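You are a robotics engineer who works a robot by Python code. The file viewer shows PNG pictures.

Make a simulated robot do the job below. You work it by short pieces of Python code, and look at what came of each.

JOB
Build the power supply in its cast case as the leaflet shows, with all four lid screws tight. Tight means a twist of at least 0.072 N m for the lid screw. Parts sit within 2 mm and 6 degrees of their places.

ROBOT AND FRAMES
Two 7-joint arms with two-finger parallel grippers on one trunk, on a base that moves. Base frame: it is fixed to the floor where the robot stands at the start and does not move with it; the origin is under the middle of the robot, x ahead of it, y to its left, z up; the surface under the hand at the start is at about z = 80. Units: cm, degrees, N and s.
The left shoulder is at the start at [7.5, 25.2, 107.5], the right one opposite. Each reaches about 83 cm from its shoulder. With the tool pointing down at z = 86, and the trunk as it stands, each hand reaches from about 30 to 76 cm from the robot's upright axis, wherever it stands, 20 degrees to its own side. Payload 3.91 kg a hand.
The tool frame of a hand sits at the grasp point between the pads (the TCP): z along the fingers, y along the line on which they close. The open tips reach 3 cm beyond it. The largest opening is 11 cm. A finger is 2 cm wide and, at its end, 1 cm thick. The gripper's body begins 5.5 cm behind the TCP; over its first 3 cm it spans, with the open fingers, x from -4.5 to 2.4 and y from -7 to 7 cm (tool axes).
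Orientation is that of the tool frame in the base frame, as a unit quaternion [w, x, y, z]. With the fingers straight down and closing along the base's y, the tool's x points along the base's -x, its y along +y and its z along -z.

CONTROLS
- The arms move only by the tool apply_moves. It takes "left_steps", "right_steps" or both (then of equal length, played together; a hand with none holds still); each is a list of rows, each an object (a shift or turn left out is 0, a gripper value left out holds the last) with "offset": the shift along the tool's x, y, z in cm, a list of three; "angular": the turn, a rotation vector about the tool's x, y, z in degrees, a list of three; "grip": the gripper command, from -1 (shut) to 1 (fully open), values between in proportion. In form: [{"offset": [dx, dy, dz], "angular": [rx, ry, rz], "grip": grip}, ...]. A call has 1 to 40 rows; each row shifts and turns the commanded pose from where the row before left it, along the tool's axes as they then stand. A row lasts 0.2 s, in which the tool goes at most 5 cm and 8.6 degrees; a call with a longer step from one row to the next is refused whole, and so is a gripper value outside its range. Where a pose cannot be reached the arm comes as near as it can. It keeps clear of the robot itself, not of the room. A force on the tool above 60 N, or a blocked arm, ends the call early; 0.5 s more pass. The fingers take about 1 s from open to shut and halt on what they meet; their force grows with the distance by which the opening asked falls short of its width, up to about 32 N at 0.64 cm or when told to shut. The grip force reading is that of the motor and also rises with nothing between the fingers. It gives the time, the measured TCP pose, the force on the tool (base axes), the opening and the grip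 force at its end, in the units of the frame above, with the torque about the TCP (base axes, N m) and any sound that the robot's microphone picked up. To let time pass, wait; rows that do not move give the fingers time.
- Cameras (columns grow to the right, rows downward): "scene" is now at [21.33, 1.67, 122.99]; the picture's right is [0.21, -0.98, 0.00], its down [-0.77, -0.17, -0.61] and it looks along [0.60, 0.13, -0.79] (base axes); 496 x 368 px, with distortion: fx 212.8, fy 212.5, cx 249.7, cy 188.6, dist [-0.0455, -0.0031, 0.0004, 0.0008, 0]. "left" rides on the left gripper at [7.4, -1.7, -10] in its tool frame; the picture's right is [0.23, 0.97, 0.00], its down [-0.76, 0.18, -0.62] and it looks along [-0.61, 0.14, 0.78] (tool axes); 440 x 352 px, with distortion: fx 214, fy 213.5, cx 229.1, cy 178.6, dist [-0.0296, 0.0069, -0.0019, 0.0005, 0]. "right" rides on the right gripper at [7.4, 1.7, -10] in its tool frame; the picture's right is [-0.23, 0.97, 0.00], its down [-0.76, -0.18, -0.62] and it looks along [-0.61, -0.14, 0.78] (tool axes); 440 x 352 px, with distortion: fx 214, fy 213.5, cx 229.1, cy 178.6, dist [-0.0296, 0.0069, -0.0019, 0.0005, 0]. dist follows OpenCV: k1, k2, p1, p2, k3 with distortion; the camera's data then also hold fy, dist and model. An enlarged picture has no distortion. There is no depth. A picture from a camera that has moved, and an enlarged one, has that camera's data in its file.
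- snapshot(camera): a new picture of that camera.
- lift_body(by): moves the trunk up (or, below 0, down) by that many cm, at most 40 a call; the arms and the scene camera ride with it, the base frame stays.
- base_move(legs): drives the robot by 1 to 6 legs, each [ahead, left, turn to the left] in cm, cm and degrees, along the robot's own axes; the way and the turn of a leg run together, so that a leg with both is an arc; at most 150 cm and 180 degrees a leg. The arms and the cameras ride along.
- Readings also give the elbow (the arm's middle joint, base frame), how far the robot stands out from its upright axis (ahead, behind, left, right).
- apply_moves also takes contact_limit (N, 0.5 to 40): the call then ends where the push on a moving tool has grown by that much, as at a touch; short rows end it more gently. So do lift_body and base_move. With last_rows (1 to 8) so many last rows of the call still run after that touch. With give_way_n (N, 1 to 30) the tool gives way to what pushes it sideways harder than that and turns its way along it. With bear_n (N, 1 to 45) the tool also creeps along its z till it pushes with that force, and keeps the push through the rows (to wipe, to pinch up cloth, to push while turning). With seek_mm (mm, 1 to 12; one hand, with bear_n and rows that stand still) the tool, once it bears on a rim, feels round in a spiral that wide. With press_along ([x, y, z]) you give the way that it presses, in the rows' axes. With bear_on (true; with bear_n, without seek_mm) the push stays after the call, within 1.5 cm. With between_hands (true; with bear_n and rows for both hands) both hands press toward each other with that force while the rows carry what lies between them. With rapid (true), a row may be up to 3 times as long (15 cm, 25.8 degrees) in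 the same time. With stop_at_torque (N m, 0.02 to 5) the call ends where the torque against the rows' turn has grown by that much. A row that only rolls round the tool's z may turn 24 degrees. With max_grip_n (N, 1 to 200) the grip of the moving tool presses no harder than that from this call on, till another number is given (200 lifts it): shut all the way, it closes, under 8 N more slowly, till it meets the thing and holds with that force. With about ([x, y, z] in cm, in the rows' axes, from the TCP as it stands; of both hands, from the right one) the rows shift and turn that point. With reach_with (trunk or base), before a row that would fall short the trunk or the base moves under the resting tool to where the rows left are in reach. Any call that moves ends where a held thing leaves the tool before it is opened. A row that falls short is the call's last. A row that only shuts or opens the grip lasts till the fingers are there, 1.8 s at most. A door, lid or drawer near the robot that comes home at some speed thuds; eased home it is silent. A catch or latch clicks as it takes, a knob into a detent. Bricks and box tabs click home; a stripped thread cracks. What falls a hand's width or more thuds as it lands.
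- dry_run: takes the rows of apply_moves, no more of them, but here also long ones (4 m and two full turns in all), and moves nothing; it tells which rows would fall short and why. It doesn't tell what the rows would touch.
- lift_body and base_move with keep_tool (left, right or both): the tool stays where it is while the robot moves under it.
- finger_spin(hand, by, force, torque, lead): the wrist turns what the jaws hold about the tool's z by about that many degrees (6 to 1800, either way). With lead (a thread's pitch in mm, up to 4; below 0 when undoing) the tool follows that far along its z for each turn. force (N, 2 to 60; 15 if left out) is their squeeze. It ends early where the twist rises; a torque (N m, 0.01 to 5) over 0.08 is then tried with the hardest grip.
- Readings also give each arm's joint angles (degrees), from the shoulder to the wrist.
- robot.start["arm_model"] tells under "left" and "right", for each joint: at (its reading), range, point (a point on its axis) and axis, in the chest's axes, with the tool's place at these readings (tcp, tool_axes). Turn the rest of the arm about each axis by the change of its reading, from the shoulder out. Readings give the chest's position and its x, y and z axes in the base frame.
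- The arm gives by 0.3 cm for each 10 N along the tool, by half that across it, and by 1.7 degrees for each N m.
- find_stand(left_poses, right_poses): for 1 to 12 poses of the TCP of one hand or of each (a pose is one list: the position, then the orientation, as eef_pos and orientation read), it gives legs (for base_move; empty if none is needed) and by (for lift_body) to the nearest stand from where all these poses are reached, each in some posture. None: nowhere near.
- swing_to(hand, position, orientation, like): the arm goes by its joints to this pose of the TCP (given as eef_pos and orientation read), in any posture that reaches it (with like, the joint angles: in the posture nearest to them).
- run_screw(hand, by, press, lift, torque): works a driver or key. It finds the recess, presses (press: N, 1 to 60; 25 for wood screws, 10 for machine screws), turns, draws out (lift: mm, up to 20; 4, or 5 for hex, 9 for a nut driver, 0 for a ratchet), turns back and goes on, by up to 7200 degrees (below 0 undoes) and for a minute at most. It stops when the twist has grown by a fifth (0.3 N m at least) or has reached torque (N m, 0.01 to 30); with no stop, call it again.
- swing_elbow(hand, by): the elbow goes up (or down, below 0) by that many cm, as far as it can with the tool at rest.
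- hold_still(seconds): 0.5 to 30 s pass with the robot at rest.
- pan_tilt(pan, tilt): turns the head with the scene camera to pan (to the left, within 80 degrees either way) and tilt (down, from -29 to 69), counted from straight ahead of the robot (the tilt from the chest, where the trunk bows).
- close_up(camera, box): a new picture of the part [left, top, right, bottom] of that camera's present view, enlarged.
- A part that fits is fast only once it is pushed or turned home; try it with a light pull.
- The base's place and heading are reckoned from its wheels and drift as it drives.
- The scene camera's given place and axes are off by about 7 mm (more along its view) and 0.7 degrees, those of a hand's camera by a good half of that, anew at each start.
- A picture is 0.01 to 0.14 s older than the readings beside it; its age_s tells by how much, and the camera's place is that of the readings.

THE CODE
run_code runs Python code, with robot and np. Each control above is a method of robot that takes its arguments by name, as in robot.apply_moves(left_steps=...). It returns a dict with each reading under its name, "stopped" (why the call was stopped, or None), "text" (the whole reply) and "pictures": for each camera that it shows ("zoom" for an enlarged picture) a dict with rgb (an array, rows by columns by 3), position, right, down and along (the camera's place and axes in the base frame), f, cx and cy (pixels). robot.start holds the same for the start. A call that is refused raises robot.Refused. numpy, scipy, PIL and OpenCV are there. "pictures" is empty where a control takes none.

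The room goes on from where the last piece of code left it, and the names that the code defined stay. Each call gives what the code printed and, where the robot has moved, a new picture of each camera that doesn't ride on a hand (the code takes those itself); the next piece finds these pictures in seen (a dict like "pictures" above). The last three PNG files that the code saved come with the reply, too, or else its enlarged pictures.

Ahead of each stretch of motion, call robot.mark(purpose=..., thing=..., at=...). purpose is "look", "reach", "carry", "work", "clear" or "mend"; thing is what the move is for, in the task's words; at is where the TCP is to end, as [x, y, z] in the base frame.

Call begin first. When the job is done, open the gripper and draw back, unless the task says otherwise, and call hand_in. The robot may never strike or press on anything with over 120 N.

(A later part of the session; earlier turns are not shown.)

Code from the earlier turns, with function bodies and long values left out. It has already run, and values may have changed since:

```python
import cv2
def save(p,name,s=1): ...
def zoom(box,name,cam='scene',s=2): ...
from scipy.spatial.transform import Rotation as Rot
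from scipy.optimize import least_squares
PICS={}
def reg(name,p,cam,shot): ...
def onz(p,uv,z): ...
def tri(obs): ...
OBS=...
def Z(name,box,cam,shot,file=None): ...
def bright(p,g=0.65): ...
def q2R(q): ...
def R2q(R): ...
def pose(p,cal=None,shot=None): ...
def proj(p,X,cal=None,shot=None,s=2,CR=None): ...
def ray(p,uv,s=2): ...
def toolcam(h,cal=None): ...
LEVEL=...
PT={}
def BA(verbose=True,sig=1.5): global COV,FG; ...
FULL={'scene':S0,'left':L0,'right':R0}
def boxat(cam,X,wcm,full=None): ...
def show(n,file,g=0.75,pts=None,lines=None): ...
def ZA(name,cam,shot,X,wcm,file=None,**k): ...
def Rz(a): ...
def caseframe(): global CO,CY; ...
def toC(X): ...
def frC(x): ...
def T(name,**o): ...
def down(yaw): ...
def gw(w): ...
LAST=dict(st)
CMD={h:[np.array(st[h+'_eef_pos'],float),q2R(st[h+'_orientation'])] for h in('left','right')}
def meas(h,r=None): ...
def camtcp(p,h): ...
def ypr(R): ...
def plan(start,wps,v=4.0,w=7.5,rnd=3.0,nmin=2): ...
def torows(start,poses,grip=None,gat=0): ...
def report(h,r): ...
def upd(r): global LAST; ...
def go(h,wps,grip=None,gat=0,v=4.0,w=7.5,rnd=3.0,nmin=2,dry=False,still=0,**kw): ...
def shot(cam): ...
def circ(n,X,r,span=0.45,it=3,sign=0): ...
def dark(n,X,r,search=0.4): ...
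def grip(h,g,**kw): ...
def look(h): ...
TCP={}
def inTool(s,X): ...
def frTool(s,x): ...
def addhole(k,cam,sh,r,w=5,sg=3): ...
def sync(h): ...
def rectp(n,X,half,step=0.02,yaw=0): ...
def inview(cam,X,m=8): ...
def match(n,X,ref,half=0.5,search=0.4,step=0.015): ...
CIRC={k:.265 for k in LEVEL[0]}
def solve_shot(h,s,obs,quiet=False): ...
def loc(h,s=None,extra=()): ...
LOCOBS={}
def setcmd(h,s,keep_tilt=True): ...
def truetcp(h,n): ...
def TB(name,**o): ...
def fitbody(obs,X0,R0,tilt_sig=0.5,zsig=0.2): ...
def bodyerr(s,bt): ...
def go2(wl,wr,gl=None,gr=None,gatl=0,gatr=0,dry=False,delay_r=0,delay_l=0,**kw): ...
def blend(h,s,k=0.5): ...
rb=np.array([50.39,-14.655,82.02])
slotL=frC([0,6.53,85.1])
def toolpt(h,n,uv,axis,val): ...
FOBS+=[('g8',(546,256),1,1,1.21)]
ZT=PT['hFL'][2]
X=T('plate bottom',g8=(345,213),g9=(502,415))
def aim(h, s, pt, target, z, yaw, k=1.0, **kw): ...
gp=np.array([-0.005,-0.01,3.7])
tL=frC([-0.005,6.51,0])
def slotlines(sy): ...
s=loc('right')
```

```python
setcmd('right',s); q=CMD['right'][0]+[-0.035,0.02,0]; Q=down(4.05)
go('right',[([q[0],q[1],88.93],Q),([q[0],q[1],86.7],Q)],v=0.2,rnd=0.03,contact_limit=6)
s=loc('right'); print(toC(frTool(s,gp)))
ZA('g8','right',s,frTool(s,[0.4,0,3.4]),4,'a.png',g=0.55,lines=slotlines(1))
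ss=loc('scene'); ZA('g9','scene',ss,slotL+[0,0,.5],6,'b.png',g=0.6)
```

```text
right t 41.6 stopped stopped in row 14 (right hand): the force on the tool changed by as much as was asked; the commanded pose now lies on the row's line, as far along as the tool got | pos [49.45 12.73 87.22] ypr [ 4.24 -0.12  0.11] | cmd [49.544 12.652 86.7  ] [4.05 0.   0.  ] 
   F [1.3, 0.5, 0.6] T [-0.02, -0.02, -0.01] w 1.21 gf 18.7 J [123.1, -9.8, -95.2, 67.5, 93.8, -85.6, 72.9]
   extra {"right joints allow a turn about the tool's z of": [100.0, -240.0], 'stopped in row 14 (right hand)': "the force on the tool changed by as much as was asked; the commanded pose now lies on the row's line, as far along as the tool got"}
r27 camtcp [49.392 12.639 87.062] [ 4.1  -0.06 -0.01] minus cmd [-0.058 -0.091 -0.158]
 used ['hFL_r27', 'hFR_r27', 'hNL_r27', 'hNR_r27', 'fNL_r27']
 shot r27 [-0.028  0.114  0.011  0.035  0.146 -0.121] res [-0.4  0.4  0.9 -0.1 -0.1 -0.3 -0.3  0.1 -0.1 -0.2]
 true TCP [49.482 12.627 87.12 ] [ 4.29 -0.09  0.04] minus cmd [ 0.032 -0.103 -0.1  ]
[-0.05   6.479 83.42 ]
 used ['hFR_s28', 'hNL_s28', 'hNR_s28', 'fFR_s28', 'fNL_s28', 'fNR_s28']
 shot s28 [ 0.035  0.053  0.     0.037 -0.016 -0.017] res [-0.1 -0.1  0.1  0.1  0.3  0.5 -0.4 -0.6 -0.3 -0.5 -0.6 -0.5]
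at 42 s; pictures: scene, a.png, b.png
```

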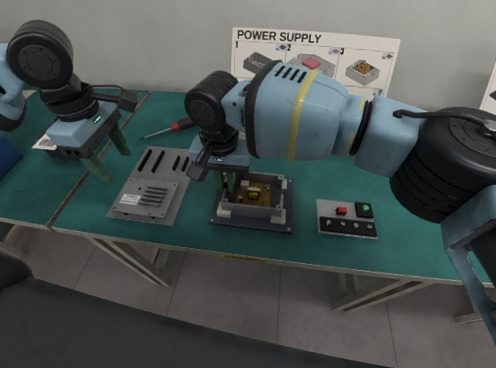

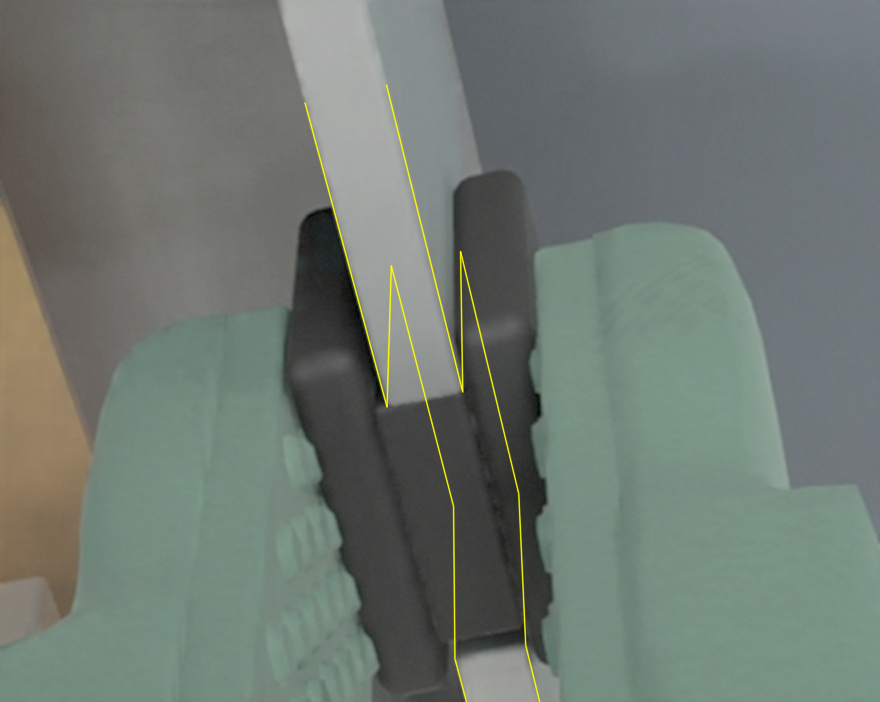

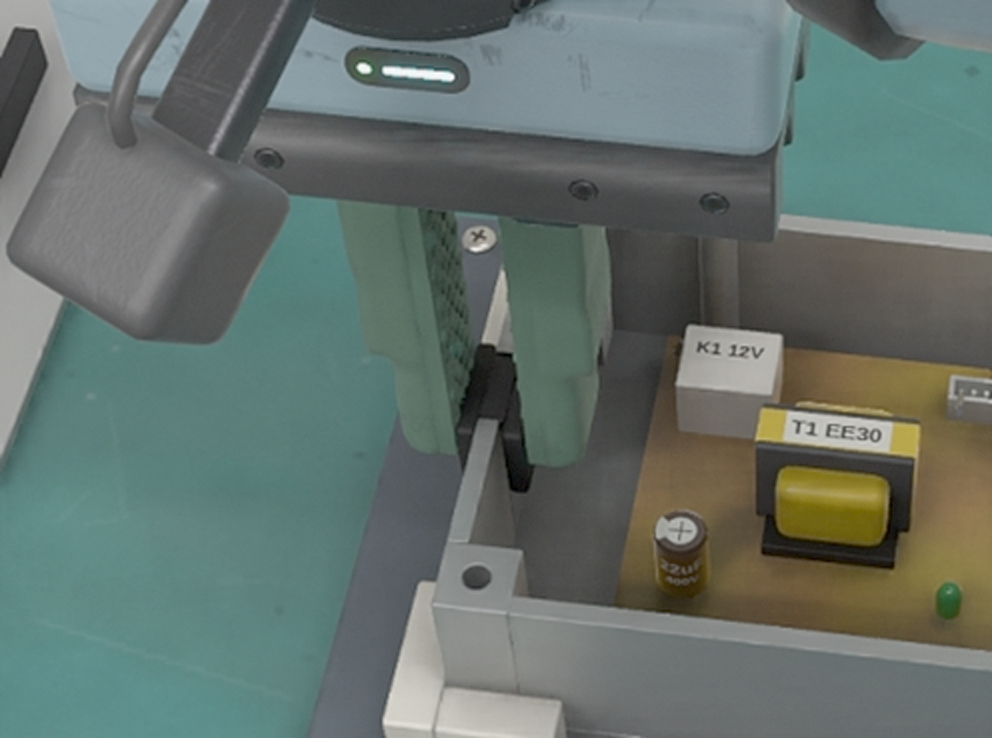

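```python
setcmd('right',s); p0=CMD['right'][0]
robot.mark(purpose='clear',thing='black grommet',at=[p0[0],p0[1],91])
grip('right',gw(2.4))
robot.mark(purpose='reach',thing='red grommet',at=[rb[0],rb[1],84.1])
go('right',[([p0[0],p0[1],91],down(4.2)),([rb[0],rb[1],91],down(-86.1)),([rb[0],rb[1],86],down(-86.1))])
s=look('right')
ZA('g10','right',s,rb-[0,0,.5],4,'a.png',g=0.6,pts=[rb+Rz(3.9)@[a*.225,b*.755,0] for a in(-1,1) for b in(-1,1)])
```

```text
right t 42.2 stopped None | pos [49.36 12.45 87.21] ypr [ 3.9  -0.23  0.11] | cmd [49.482 12.627 87.12 ] [4.29 0.   0.  ] 
   F [-0.2, 0.8, 0.1] T [0.01, -0.02, -0.05] w 2.39 gf 0.0 J [123.1, -9.7, -95.2, 67.7, 93.8, -85.6, 73.3]
   extra {'left_mean force': [-0.18, -0.09, -0.11], 'right_mean force': [0.46, -0.06, 0.47], "right joints allow a turn about the tool's z of": [100.0, -240.0]}
right t 46.0 stopped None | pos [ 50.07 -14.58  86.19] ypr [-86.44  -0.08   0.08] | cmd [ 50.39  -14.655  86.   ] [-86.1   0.    0. ] 
   F [0.2, 0.4, 0.9] T [-0.06, -0.03, 0.02] w 2.39 gf 0.1 J [125.1, 35.2, -99.2, 104.3, 91.4, -82.4, 155.2]
   extra {"right joints allow a turn about the tool's z of": [10.0, -320.0]}
r29 camtcp [ 50.1   -14.601  86.24 ] [-86.47  -0.14  -0.06] minus cmd [-0.29   0.054  0.24 ]
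at 46 s; pictures: scene, a.png
```

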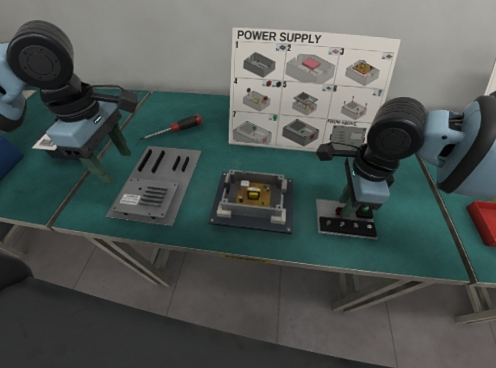

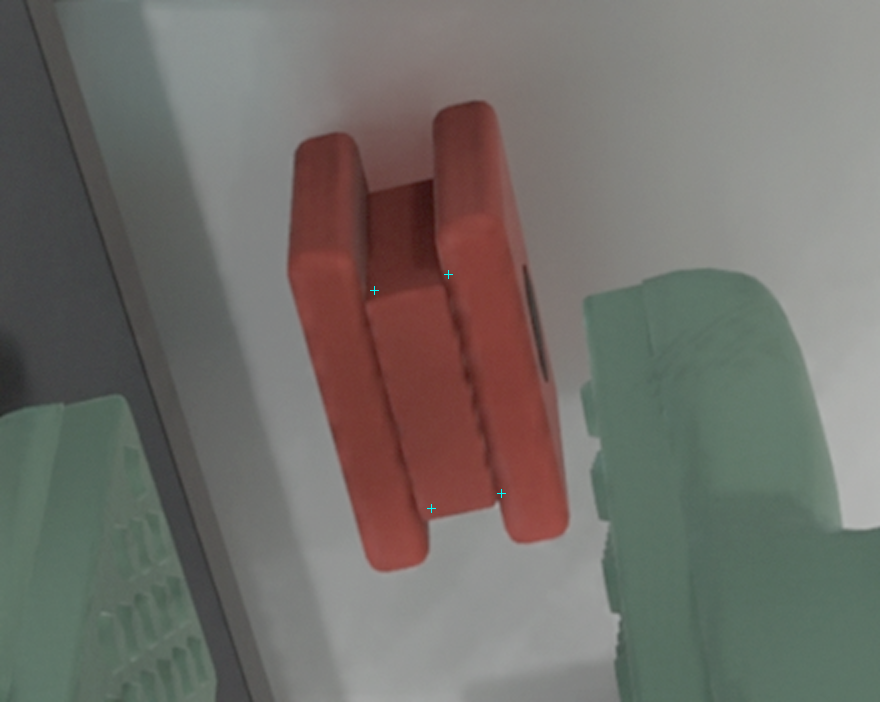

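```python
c=np.mean([onz('g10',uv,82.02) for uv in [(367,301),(445,284),(496,506),(428,521)]],0); print(c)
TCP['r29']=(TCP['r29'][0]+rb-c,TCP['r29'][1]); blend('right','r29',0.85)
go('right',[([rb[0],rb[1],85.4],down(-86.1)),([rb[0],rb[1],84.1],down(-86.1))],v=1.2,rnd=0.4)
grip('right',-1,max_grip_n=20)
slotR=frC([0,-6.51,ZT])
if 1.0<LAST['right_width']<1.35:
    robot.mark(purpose='carry',thing='red grommet',at=[slotR[0],slotR[1],87.15])
    go('right',[([rb[0],rb[1],87],down(-86.1)),([50.4,-11.5,91.2],down(-65)),([slotR[0],slotR[1],91.2],down(CY)),([slotR[0],slotR[1],89.55],down(CY))])
    s=loc('right'); print(toC(frTool(s,gp)))
    ZA('g8','right',s,frTool(s,[0.4,0,3.4]),4,'a.png',g=0.55,lines=slotlines(-1),pts=[frTool(s,[a*.755,b*.225,2.05]) for a in(-1,1) for b in(-1,1)])
    ss=loc('scene'); ZA('g9','scene',ss,slotR+[0,0,.5],6,'b.png',g=0.6,pts=[frTool(s,[a*.755,b*.225,2.05]) for a in(-1,1) for b in(-1,1)])
```

```text
[ 50.351 -14.728  82.02 ]
right t 47.0 stopped None | pos [ 50.47 -14.73  84.08] ypr [-86.44  -0.08   0.08] | cmd [ 50.39  -14.655  84.1  ] [-86.1   0.    0. ] 
   F [-0.1, 0.4, 3.8] T [0.03, 0.08, -0.02] w 2.39 gf 0.1 J [122.9, 35.0, -100.0, 103.1, 89.3, -80.8, 154.4]
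   extra {"right joints allow a turn about the tool's z of": [10.0, -320.0]}
right t 48.0 stopped None | pos [ 50.63 -14.8   83.9 ] ypr [-86.27   0.     0.  ] | cmd [ 50.39  -14.655  84.1  ] [-86.1   0.    0. ] 
   F [-0.7, -0.9, 3.0] T [-0.06, -0.01, 0.03] w 1.2 gf 16.9 J [123.7, 34.7, -101.2, 103.0, 89.8, -80.0, 154.4]
   extra {'left_mean force': [-0.11, -0.09, 0.17], 'right_mean force': [-1.25, -0.4, 3.1], "right joints allow a turn about the tool's z of": [10.0, -320.0]}
right t 51.7 stopped None | pos [50.34 -0.46 89.44] ypr [ 3.44  0.01 -0.23] | cmd [50.401 -0.336 89.55 ] [3.84 0.   0.  ] 
   F [-0.2, 0.1, 0.3] T [0.02, 0.03, 0.02] w 1.2 gf 17.2 J [125.8, 12.8, -94.1, 90.0, 94.2, -87.0, 73.5]
   extra {"right joints allow a turn about the tool's z of": [100.0, -240.0]}
r30 camtcp [50.349 -0.532 89.317] [ 3.5   0.11 -0.13] minus cmd [-0.051 -0.195 -0.233]
 used ['hFL_r30', 'hNR_r30', 'fFR_r30']
 shot r30 [ 0.02  -0.032  0.013 -0.038  0.06  -0.071] res [-0.1 -0.1 -0.2 -0.2  1.2  0.7]
 true TCP [50.345 -0.498 89.292] [ 3.59  0.15 -0.14] minus cmd [-0.056 -0.162 -0.258]
[-0.053 -6.687 85.592]
 used ['hFL_s31', 'hNL_s31', 'hNR_s31', 'fNL_s31', 'fNR_s31']
 shot s31 [ 0.023  0.01   0.004 -0.014  0.003 -0.012] res [ 0.   0.1 -0.1  0.2  0.4 -0.  -0.3 -0.5 -0.7 -0.5]
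at 52 s; pictures: scene, a.png, b.png
```

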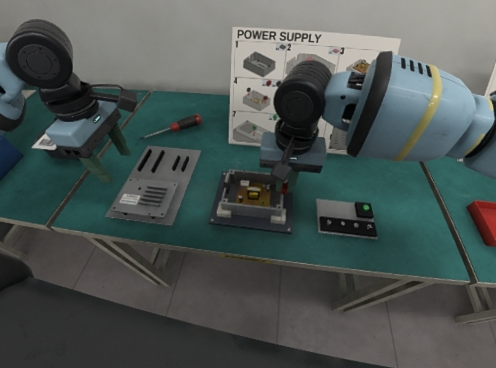

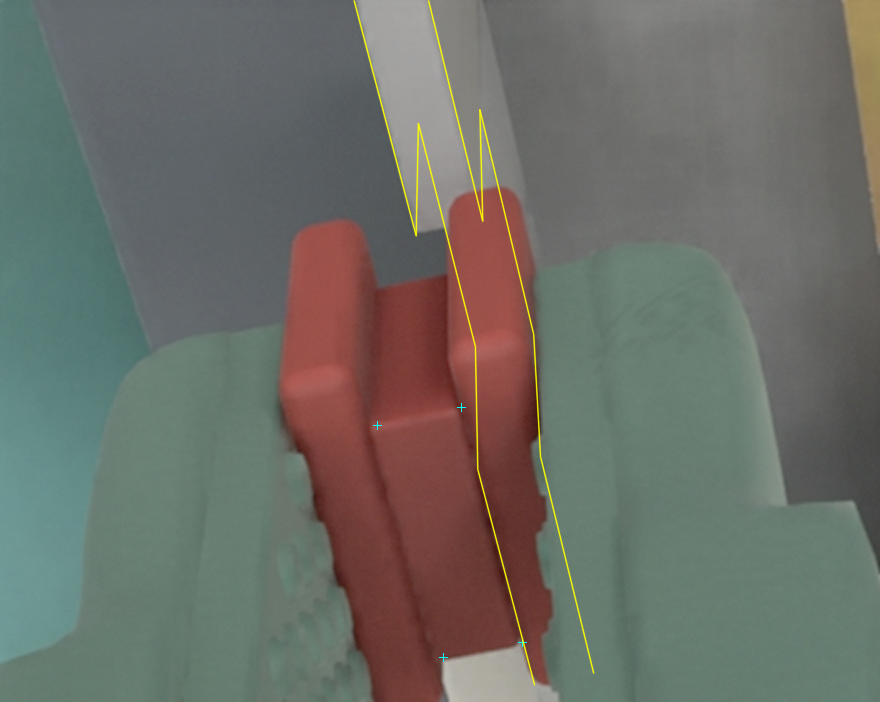

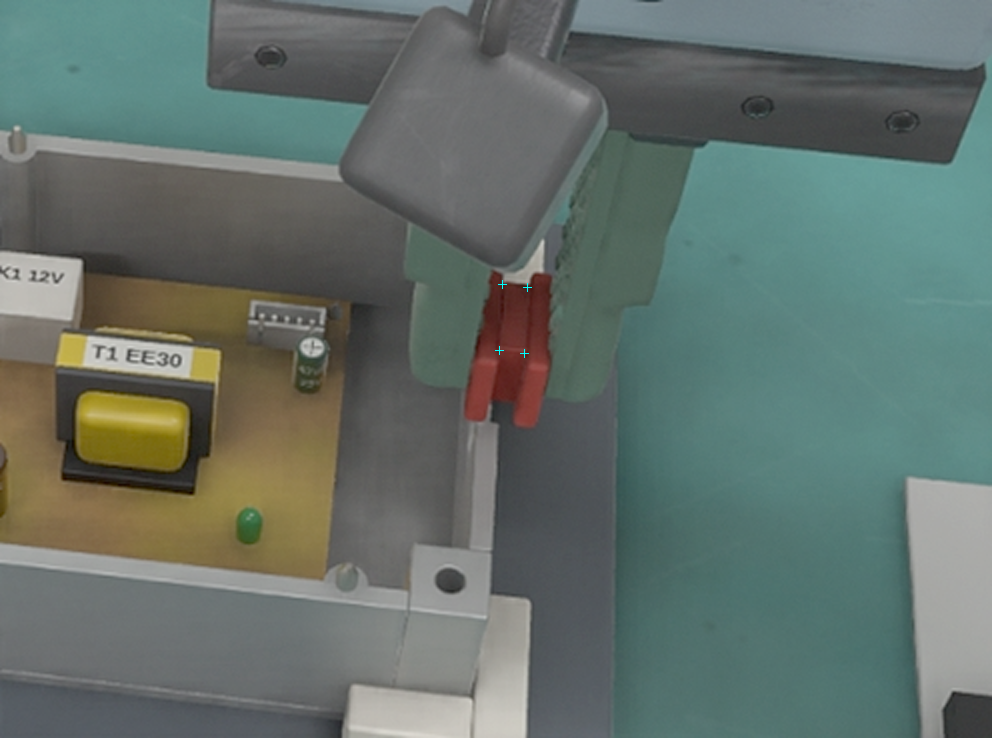

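```python
tR=frC([0.0,-6.51,0])
aim('right',s,gp,tR,89.1,CY-0.1,k=0.8,v=0.3)
s=loc('right'); e=toC(frTool(s,gp))-[0,-6.51,0]; print(e)
ZA('g8','right',s,frTool(s,[0.4,0,3.4]),4,'a.png',g=0.55,lines=slotlines(-1))
```

```text
right t 52.6 stopped None | pos [50.38 -0.32 89.18] ypr [ 4.01  0.   -0.11] | cmd [50.377 -0.354 89.1  ] [3.74 0.   0.  ] 
   F [0.5, -0.3, -0.2] T [0.0, 0.01, 0.0] w 1.2 gf 17.4 J [125.6, 12.5, -94.2, 89.6, 94.1, -86.9, 72.8]
   extra {"right joints allow a turn about the tool's z of": [100.0, -240.0]}
r32 camtcp [50.42  -0.295 89.103] [ 3.92  0.06 -0.24] minus cmd [0.043 0.059 0.003]
 used ['hFL_r32', 'hNR_r32']
 shot r32 [-0.082  0.065 -0.049 -0.018  0.04  -0.09 ] res [ 0.1 -0.1 -0.2  0.2]
 true TCP [50.431 -0.372 89.184] [ 4.02  0.07 -0.27] minus cmd [ 0.054 -0.018  0.084]
[ 0.037 -0.065 85.484]
at 53 s; pictures: scene, a.png
```

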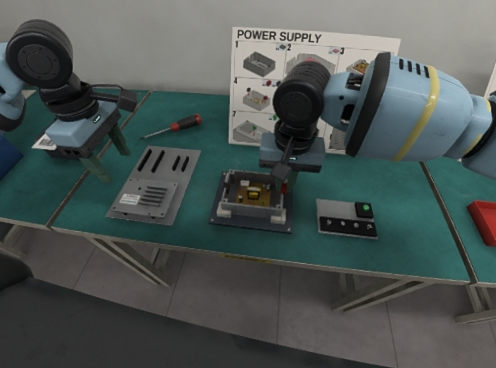

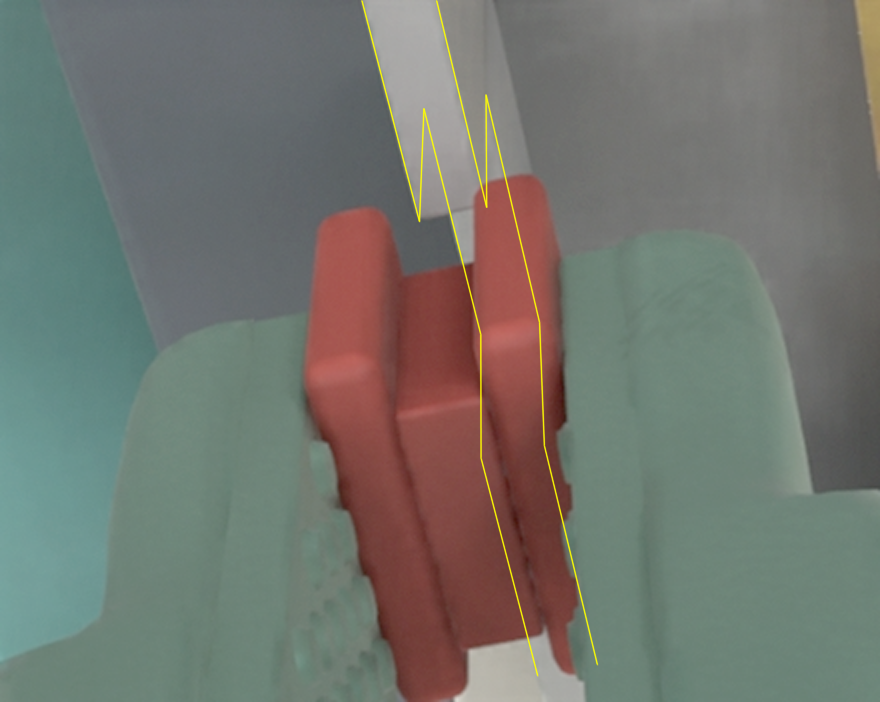

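```python
setcmd('right',s); q=CMD['right'][0]+[-0.015,0.06,0]; Q=down(4.0)
go('right',[([q[0],q[1],89.1],Q),([q[0],q[1],86.7],Q)],v=0.2,rnd=0.03,contact_limit=6)
s=loc('right'); print(toC(frTool(s,gp)))
ZA('g8','right',s,frTool(s,[0.4,0,3.4]),4,'a.png',g=0.55,lines=slotlines(-1))
ss=loc('scene'); ZA('g9','scene',ss,slotR+[0,0,.5],6,'b.png',g=0.6)
```

```text
right t 56.4 stopped stopped in row 15 (right hand): the force on the tool changed by as much as was asked; the commanded pose now lies on the row's line, as far along as the tool got | pos [50.5  -0.29 86.86] ypr [ 4.01  0.01 -0.23] | cmd [50.416 -0.312 86.7  ] [4. 0. 0.] 
   F [0.0, 0.0, 0.1] T [0.0, 0.02, 0.0] w 1.2 gf 17.1 J [123.3, 12.4, -95.2, 89.5, 91.9, -85.4, 72.9]
   extra {"right joints allow a turn about the tool's z of": [100.0, -240.0], 'stopped in row 15 (right hand)': "the force on the tool changed by as much as was asked; the commanded pose now lies on the row's line, as far along as the tool got"}
r33 camtcp [50.564 -0.4   86.956] [ 4.02  0.18 -0.11] minus cmd [ 0.064 -0.11   0.096]
 used ['hFL_r33', 'hNR_r33']
 shot r33 [ 0.026 -0.123  0.002  0.048  0.024 -0.074] res [ 0.  -0.2 -0.   0.1]
 true TCP [50.467 -0.354 86.872] [ 4.09  0.13 -0.13] minus cmd [-0.033 -0.064  0.012]
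[ 0.078 -6.551 83.172]
 used ['hFL_s34', 'hNL_s34', 'hNR_s34', 'fNL_s34', 'fNR_s34']
 shot s34 [ 0.025  0.011 -0.006 -0.019 -0.004 -0.036] res [-0.   0.1 -0.1  0.2  0.5 -0.  -0.4 -0.4 -0.7 -0.6]
at 56 s; pictures: scene, a.png, b.png
```

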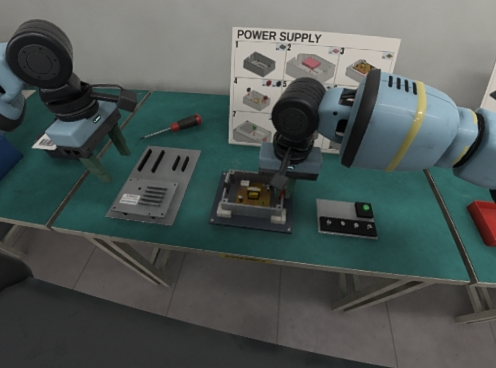

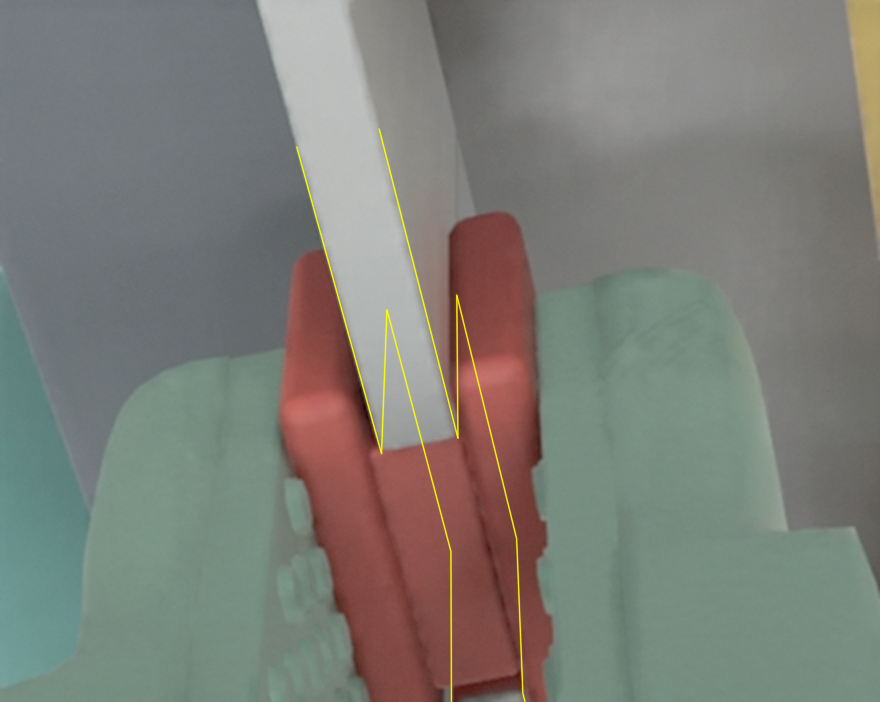

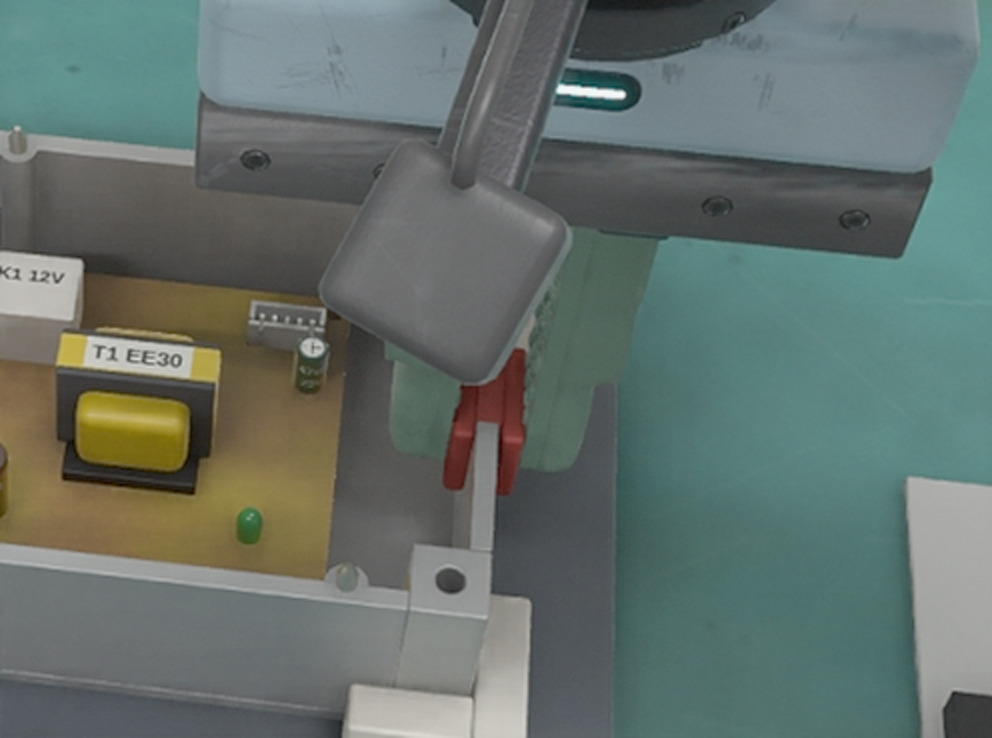

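```python
setcmd('right',s)
LIDH=dict(lid1=.28,lid2=.28,lid3=.28,lid4=.28,lidp1=.225,lidp2=.225,lidL=.415)
CIRC0=dict(CIRC); CIRC=dict(LIDH)
sl=loc('left'); CIRC=dict(CIRC0)
lidc=np.mean([PT['lid%d'%i] for i in(1,2,3,4)],0); d=PT['lid2']+PT['lid3']-PT['lid1']-PT['lid4']; ly=np.degrees(np.arctan2(-d[0],d[1])); print(lidc,ly)
LM={k:Rz(-ly)@(PT[k]-lidc) for k in LIDH}; print(LM)
def TL(name,**o):
    X,e=tri(o); print(name,Rz(-ly)@(X-lidc),e)
TL('fin1 R',ll=(224,224),zl=(543,541)); TL('fin1 L',ll=(478,276),zl=(366,520))
TL('fin5 R',ll=(175,490),zl=(603,408)); TL('fin5 L',ll=(404,532),zl=(436,391))
ZA('d1','left',sl,lidc,18,'a.png',pts=[PT[k] for k in LIDH])
ZA('d2','scene',ss,lidc+[-2,-3,0],9,'b.png')
```

```text
l35 camtcp [44.59  33.843 94.973] [93.66 -0.14  0.38] minus cmd [-0.11  -0.157 -0.027]
 used ['lid1_l35', 'lid2_l35', 'lid3_l35', 'lidp1_l35', 'lidp2_l35', 'lidL_l35']
 shot l35 [-0.027  0.123  0.02  -0.032 -0.064  0.018] res [-0.1  0.1  0.3 -0.4 -0.1 -0.1  0.4  0.3 -0.5  0.1  0.1  0.1]
 true TCP [44.596 33.963 95.039] [93.61 -0.11  0.42] minus cmd [-0.104 -0.037  0.039]
[44.732 31.911 81.896] 3.8185464278232857
{'lid1': array([-4.308, -6.01 , -0.   ]), 'lid2': array([-4.309,  6.009, -0.001]), 'lid3': array([4.309, 6.01 , 0.   ]), 'lid4': array([ 4.308, -6.009,  0.001]), 'lidp1': array([-4.61 , -3.006, -0.   ]), 'lidp2': array([ 4.616,  4.212, -0.   ]), 'lidL': array([2.002, 2.408, 0.   ])}
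fin1 R [-2.336 -4.807  0.843] [0.061, 0.061]
fin1 L [-2.394  0.396  1.   ] [0.01, 0.01]
fin5 R [ 2.494 -4.785  0.867] [0.035, 0.035]
fin5 L [2.409 0.404 0.962] [0.028, 0.028]
at 56 s; pictures: a.png, b.png
```

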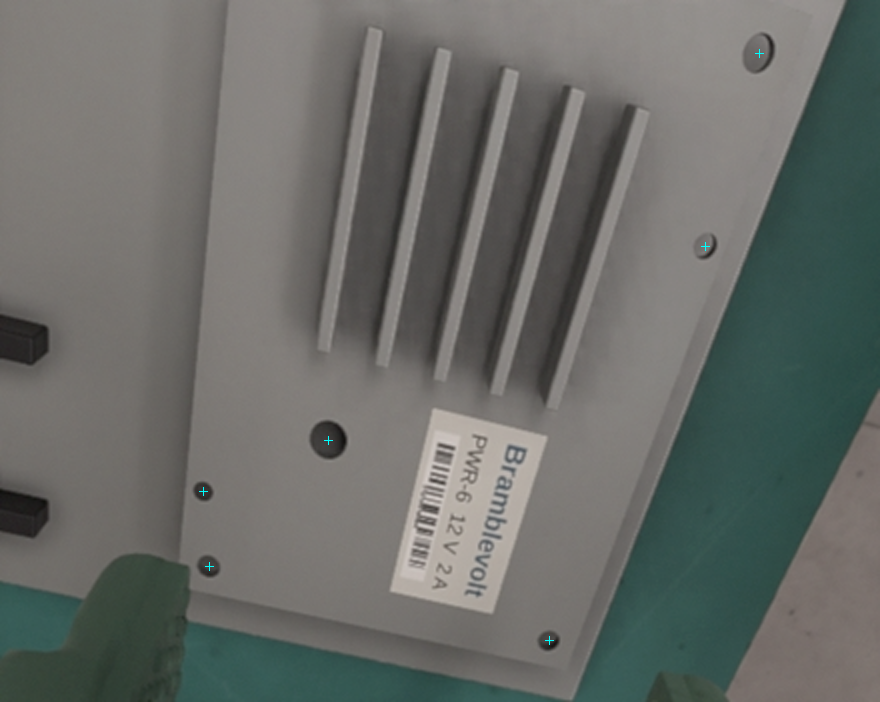

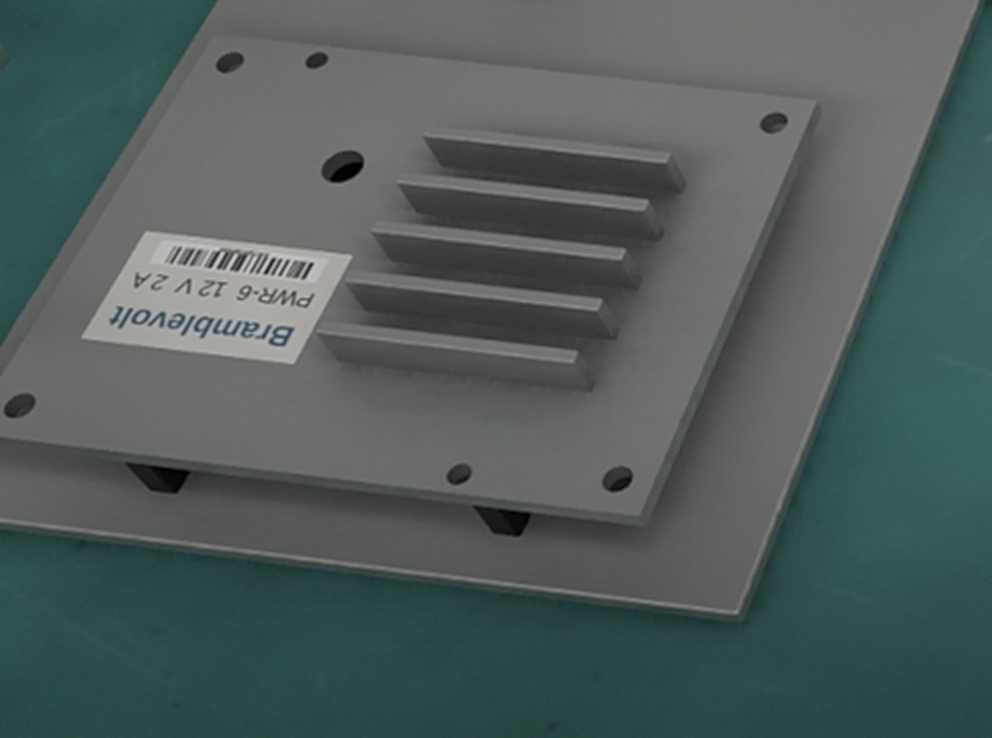

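```python
blend('left',sl,0.7)
lg=lidc+Rz(ly)@[0,-0.7,0]; p0=CMD['right'][0]; S1=PT['s1']
robot.mark(purpose='clear',thing='red grommet',at=[S1[0],S1[1],88])
grip('right',gw(2.1))
robot.mark(purpose='reach',thing='lid',at=[lg[0],lg[1],85.15])
go2([([lg[0],lg[1],90],down(ly+90)),([lg[0],lg[1],86.6],down(ly+90))],
    [([p0[0],p0[1],90.5],down(4.0)),([S1[0],S1[1],90.5],down(3.9)),([S1[0],S1[1],86.2],down(3.9))])
CIRC=dict(LIDH); sl=loc('left'); CIRC=dict(CIRC0)
sr=look('right'); ZA('e1','right',sr,S1,4,'a.png',pts=[S1])
ss=loc('scene'); ZA('e2','scene',ss,frC([0,0,84]),18,'b.png',g=0.6); ZA('e3','scene',ss,S1+[0,-3,0],6,'c.png',g=0.6)
```

```text
right t 56.9 stopped None | pos [50.5  -0.29 86.85] ypr [ 4.01  0.01 -0.23] | cmd [50.467 -0.354 86.872] [4.09 0.   0.  ] 
   F [-0.8, 0.0, -0.4] T [-0.01, 0.0, 0.01] w 2.11 gf 0.1 J [123.3, 12.4, -95.2, 89.5, 91.9, -85.4, 72.9]
   extra {'left_mean force': [0.01, 0.38, 0.43], 'right_mean force': [-0.14, -0.09, 0.46], "right joints allow a turn about the tool's z of": [100.0, -240.0]}
left t 58.9 stopped None | pos [44.81 31.25 86.73] ypr [93.65 -0.17  0.32] | cmd [44.779 31.212 86.6  ] [93.82  0.   -0.  ] 
   F [0.0, -0.5, -0.1] T [-0.01, 0.01, -0.02] w 6.47 gf 0.0 J [113.7, 64.9, -84.9, 118.6, 86.2, -90.3, 147.3]
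   extra {"left joints allow a turn about the tool's z of": [320.0, -20.0], "right joints allow a turn about the tool's z of": [100.0, -240.0]}
right t 58.9 stopped None | pos [ 46.66 -11.51  86.01] ypr [ 3.55 -0.23 -0.01] | cmd [ 46.633 -11.612  86.2  ] [3.9 0.  0. ] 
   F [0.4, 0.7, 0.8] T [0.03, 0.0, 0.0] w 2.11 gf 0.0 J [121.9, 32.6, -95.5, 109.8, 88.9, -85.1, 73.7]
   extra {"left joints allow a turn about the tool's z of": [320.0, -20.0], "right joints allow a turn about the tool's z of": [100.0, -240.0]}
l36 camtcp [44.893 31.207 86.667] [93.64 -0.08  0.34] minus cmd [ 0.114 -0.005  0.067]
 used ['lid1_l36', 'lid2_l36', 'lid3_l36', 'lid4_l36', 'lidp1_l36', 'lidL_l36']
 shot l36 [0.035 0.015 0.132 0.022 0.034 0.019] res [-0.   0.3  0.4 -0.1 -0.3 -0.3 -0.1  0.2  0.  -0.2 -0.1  0.1]
 true TCP [44.826 31.282 86.57 ] [93.64 -0.11  0.31] minus cmd [ 0.047  0.069 -0.03 ]
r37 camtcp [ 46.773 -11.426  85.939] [ 3.42 -0.09 -0.04] minus cmd [ 0.14   0.185 -0.261]
 used ['hFL_s38', 'hFR_s38', 'hNL_s38', 'hNR_s38', 'fFR_s38', 'fNL_s38', 'fNR_s38']
 shot s38 [ 0.032  0.03  -0.024  0.001 -0.013 -0.05 ] res [-0.2 -0.2  0.2  0.3  0.1  0.6  0.3 -0.3 -0.2 -0.4 -0.2 -0.9 -0.5 -0.2]
at 59 s; pictures: scene, a.png, b.png, c.png
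```

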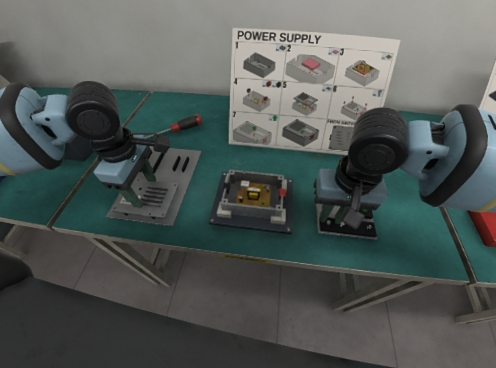

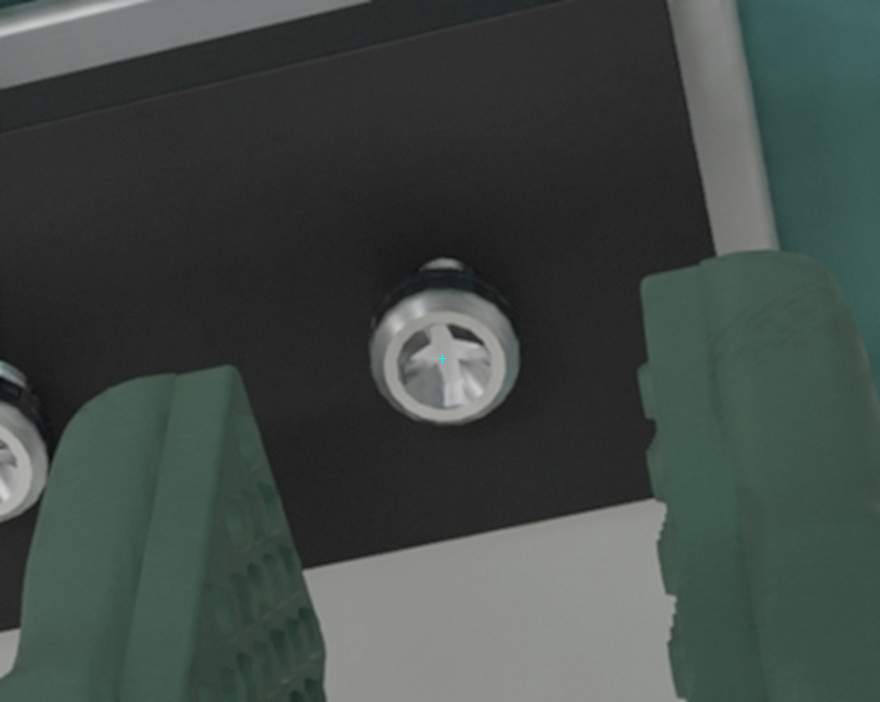

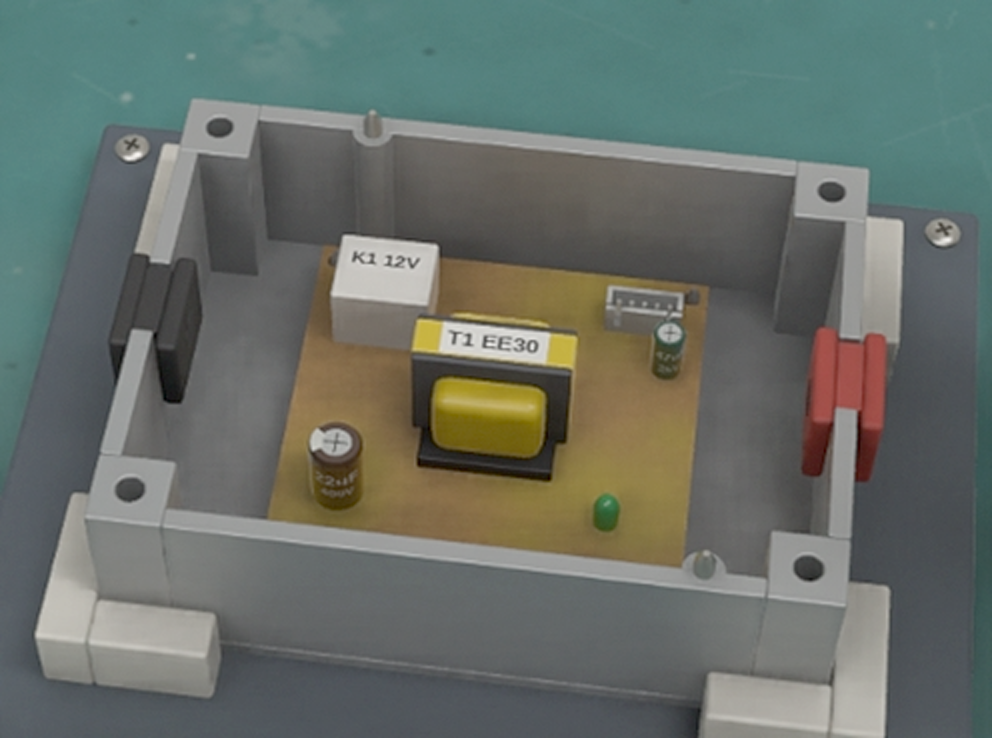

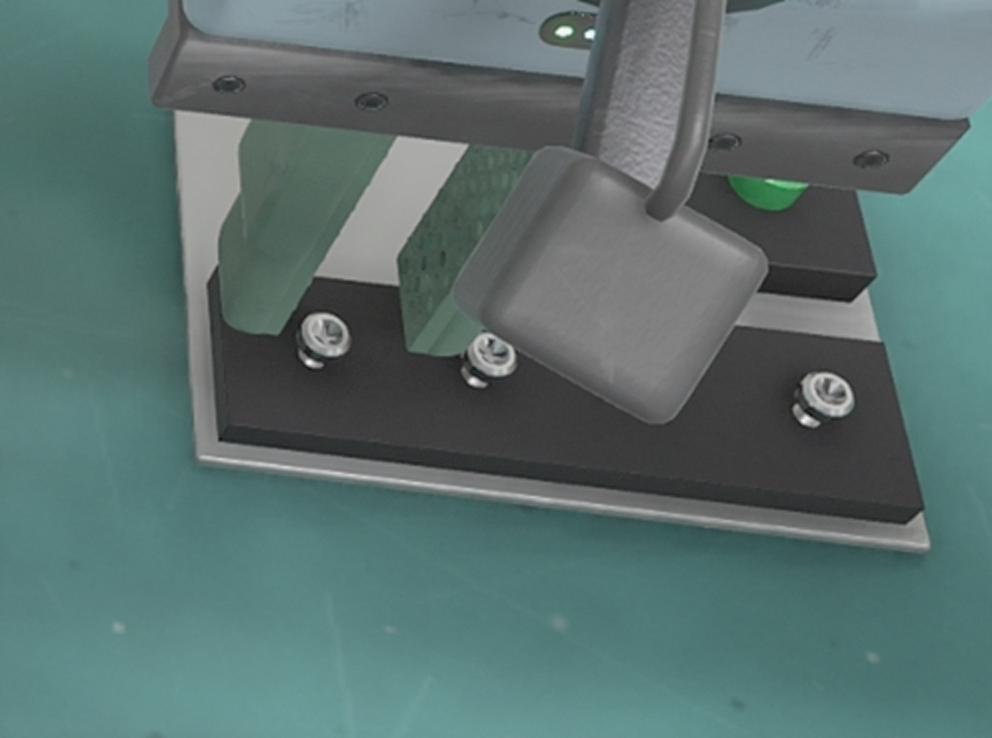

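```python
blend('left',sl,0.6)
go('left',[([lg[0],lg[1],85.15],down(ly+90))],v=1.0)
grip('left',-1,max_grip_n=30)
if 4.7<LAST['left_width']<5.3:
    tg=frC([0,0.7,0]); Rl=down(CY-90)
    robot.mark(purpose='carry',thing='lid',at=[tg[0],tg[1],88.75])
    W=[([lg[0],lg[1],88.5],down(ly+90)),([45.5,28,91.5],down(60)),([47.5,18,91.5],down(-10)),([tg[0],tg[1],91.5],Rl),([tg[0],tg[1],90.0],Rl)]
    go('left',W,dry=True)
    go('left',W)
    s=look('left'); save(FULL['left'],'a.png',2)
    ss=shot('scene'); ZA('d3','scene',ss,frC([0,0,85]),20,'b.png',g=0.7)
```

```text
left t 60.0 stopped None | pos [44.8  31.09 85.18] ypr [93.57 -0.17  0.32] | cmd [44.779 31.212 85.15 ] [93.82  0.   -0.  ] 
   F [0.0, 0.2, 0.2] T [0.01, 0.05, 0.02] w 6.47 gf 0.0 J [111.9, 64.6, -85.6, 118.5, 84.5, -88.7, 147.5]
   extra {"left joints allow a turn about the tool's z of": [320.0, -20.0]}
left t 61.0 stopped None | pos [44.79 31.1  85.18] ypr [93.73 -0.01  0.32] | cmd [44.779 31.212 85.15 ] [93.82  0.   -0.  ] 
   F [1.2, 0.5, 0.7] T [-0.04, 0.1, -0.01] w 5.05 gf 32.1 J [111.9, 64.7, -85.6, 118.6, 84.4, -88.7, 147.5]
   extra {'left_mean force': [0.05, -0.34, 0.29], 'right_mean force': [-0.18, 0.01, -0.22], "left joints allow a turn about the tool's z of": [320.0, -20.0]}
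28 every row is in reach
left t 67.0 stopped None | pos [49.88  6.74 89.92] ypr [-86.27  -0.18   0.48] | cmd [49.918  6.857 90.   ] [-86.16   0.     0.  ] 
   F [-0.3, 0.0, -2.4] T [-0.02, -0.01, 0.0] w 5.05 gf 32.0 J [119.3, 23.1, -85.0, 98.6, 88.7, -94.9, -10.9]
   extra {"left joints allow a turn about the tool's z of": [160.0, -180.0]}
l39 camtcp [49.841  6.751 90.   ] [-86.21  -0.18   0.35] minus cmd [-0.077 -0.107 -0.   ]
at 67 s; pictures: scene, a.png, b.png
```

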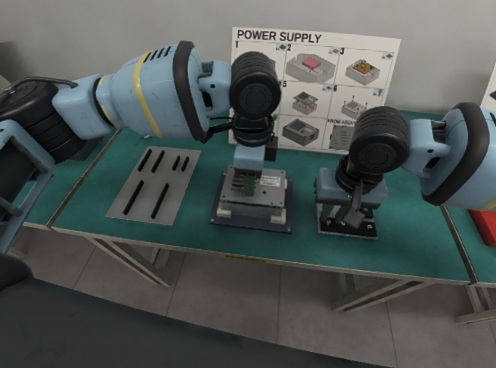

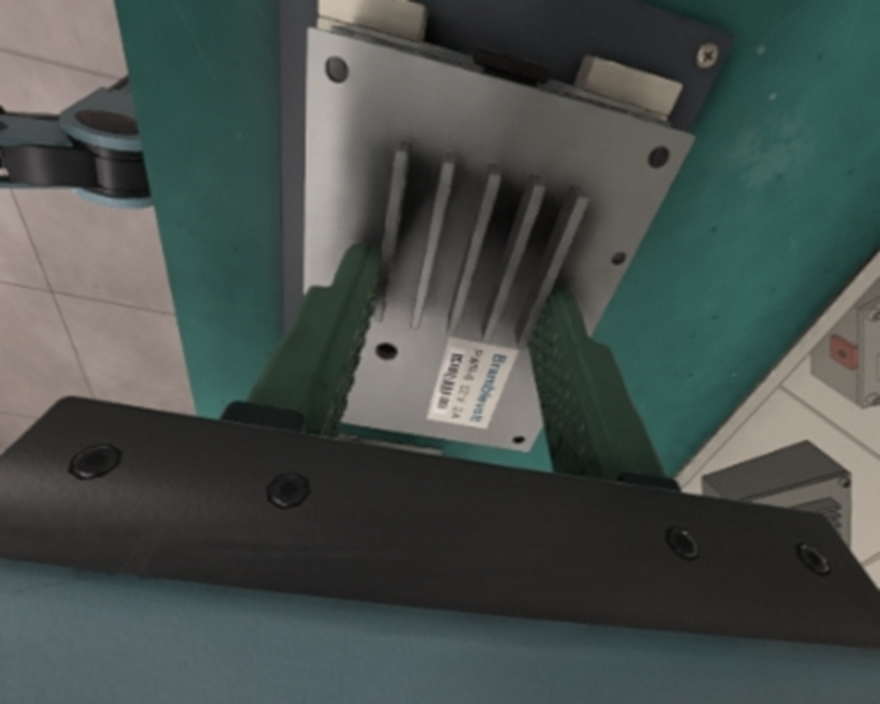

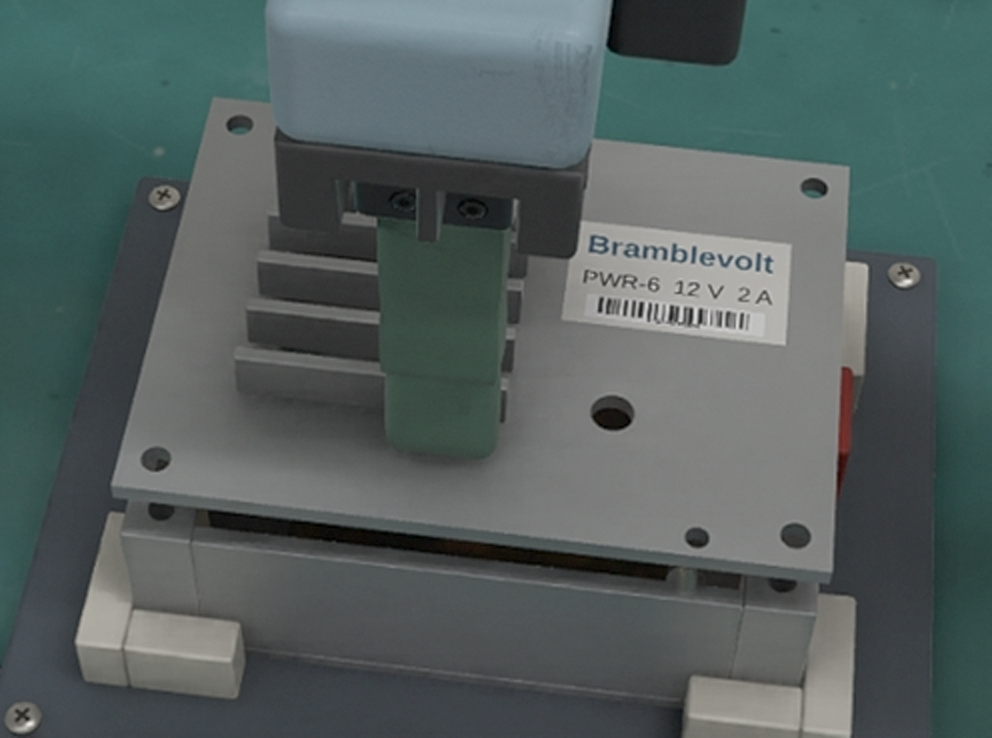

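```python
def match(n,X,ref,half=0.5,search=0.4,step=0.01):
    t,_=rectp(ref,X,half,step); im,G=rectp(n,X,half+search,step)
    c=cv2.matchTemplate(cv2.GaussianBlur(im,(0,0),2),cv2.GaussianBlur(t,(0,0),2),cv2.TM_CCOEFF_NORMED); i,j=np.unravel_index(c.argmax(),c.shape); m=t.shape[0]//2
    return G[i+m,j+m],float(c.max())
STEMPL={k:k+'_s38' for k in LEVEL[1]}
def loct(h,templ,s=None,sg=0.015,thr=0.8):
    s=s or (look(h) if h!='scene' else shot(h)); obs=[]
    for k,ref in templ.items():
        if inview(h,PT[k]):
            n=k+'_'+s; ZA(n,h,s,PT[k],5); X,sc=match(n,PT[k],ref)
            if sc>thr: obs.append((n,proj(n,X),PT[k],sg))
    print(' used',[o[0] for o in obs])
    if obs: solve_shot(h,s,obs)
    return s
def lidfit(X0,R0,shots):
    ob=[]
    for cam,s in shots:
        for k,r in LIDH.items():
            X=X0+R0@LM[k]
            if inview(cam,X):
                n='L'+k+'_'+s; ZA(n,cam,s,X,5); uv,X1,rr,e=circ(n,dark(n,X,r,0.3),r,sign=1)
                if e<0.008 and abs(rr-r)<0.02: ob.append((n,np.array(uv),LM[k]))
    print([o[0] for o in ob])
    def res(x):
        R=Rot.from_rotvec(np.radians(x[3:])).as_matrix()@R0
        return np.concatenate([(proj(n,X0+x[:3]+R@m)-uv)/(0.7 if PICS[n]['cam']=='scene' else 4) for n,uv,m in ob]+[x[3:5]/.5,[x[2]/.2]])
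    f=least_squares(res,np.zeros(6),loss='soft_l1'); print(' fit',f.x,'res',f.fun.round(1))
    X,R=X0+f.x[:3],Rot.from_rotvec(np.radians(f.x[3:])).as_matrix()@R0
    print(' lid in case',toC(X),Rot.from_matrix(Rz(-CY)@R@Rz(180)).as_euler('zyx',degrees=True)); return X,R
loct('scene',STEMPL,ss); loct('left',{'fFL':'fFL_l13'},s)
Xl,Rli=lidfit(frTool(s,[-0.7,0,3.27]),Rz(ypr(TCP[s][1])[0]-90),[('scene',ss),('left',s)])
print(inTool(s,Xl))
lidfit(Xl,Rli,[('scene',ss)]);
```

```text
used ['fFL_s40', 'fFR_s40', 'fNL_s40', 'fNR_s40']
 shot s40 [-0.016  0.026  0.02  -0.002  0.022 -0.084] res [ 0.2  0.1 -0.  -0.3 -0.   0.3 -0.2 -0. ]
 used ['fFL_l39']
 shot l39 [ 0.051 -0.013 -0.039  0.016  0.03   0.012] res [ 0. -0.]
 true TCP [49.886  6.803 90.02 ] [-86.2   -0.15   0.37] minus cmd [-0.032 -0.054  0.02 ]
['Llid1_s40', 'Llid2_s40', 'Llid3_s40', 'Llid4_s40', 'Llidp2_s40', 'LlidL_s40', 'Llid1_l39', 'Llid2_l39', 'Llid4_l39', 'Llidp1_l39', 'LlidL_l39']
 fit [-0.014 -0.012  0.074  0.643  0.026  0.095] res [ 0.1 -0.1  1.3 -1.1  0.1  0.6 -0.9 -0.3  0.8  0.1  1.2 -0.8 -0.5 -1.1 -0.5 -1.   0.5 -1.6 -0.4 -1.3 -0.2 -2.1  1.3  0.1  0.4]
 lid in case [-0.059 -0.042 86.82 ] [ 0.058 -0.017  0.643]
[-0.711 -0.015  3.196]
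['Llid1_s40', 'Llid2_s40', 'Llid3_s40', 'Llid4_s40', 'Llidp2_s40', 'LlidL_s40']
 fit [ 0.037  0.01  -0.058  0.077  0.105  0.043] res [ 0.2 -0.1 -0.1  0.2 -0.7  0.3 -0.4  0.5  0.3 -0.2  0.9 -0.7  0.2  0.2 -0.3]
 lid in case [-0.021 -0.034 86.761] [0.101 0.083 0.727]
at 67 s; pictures: 388_zoom.png, 389_zoom.png, 390_zoom.png
```

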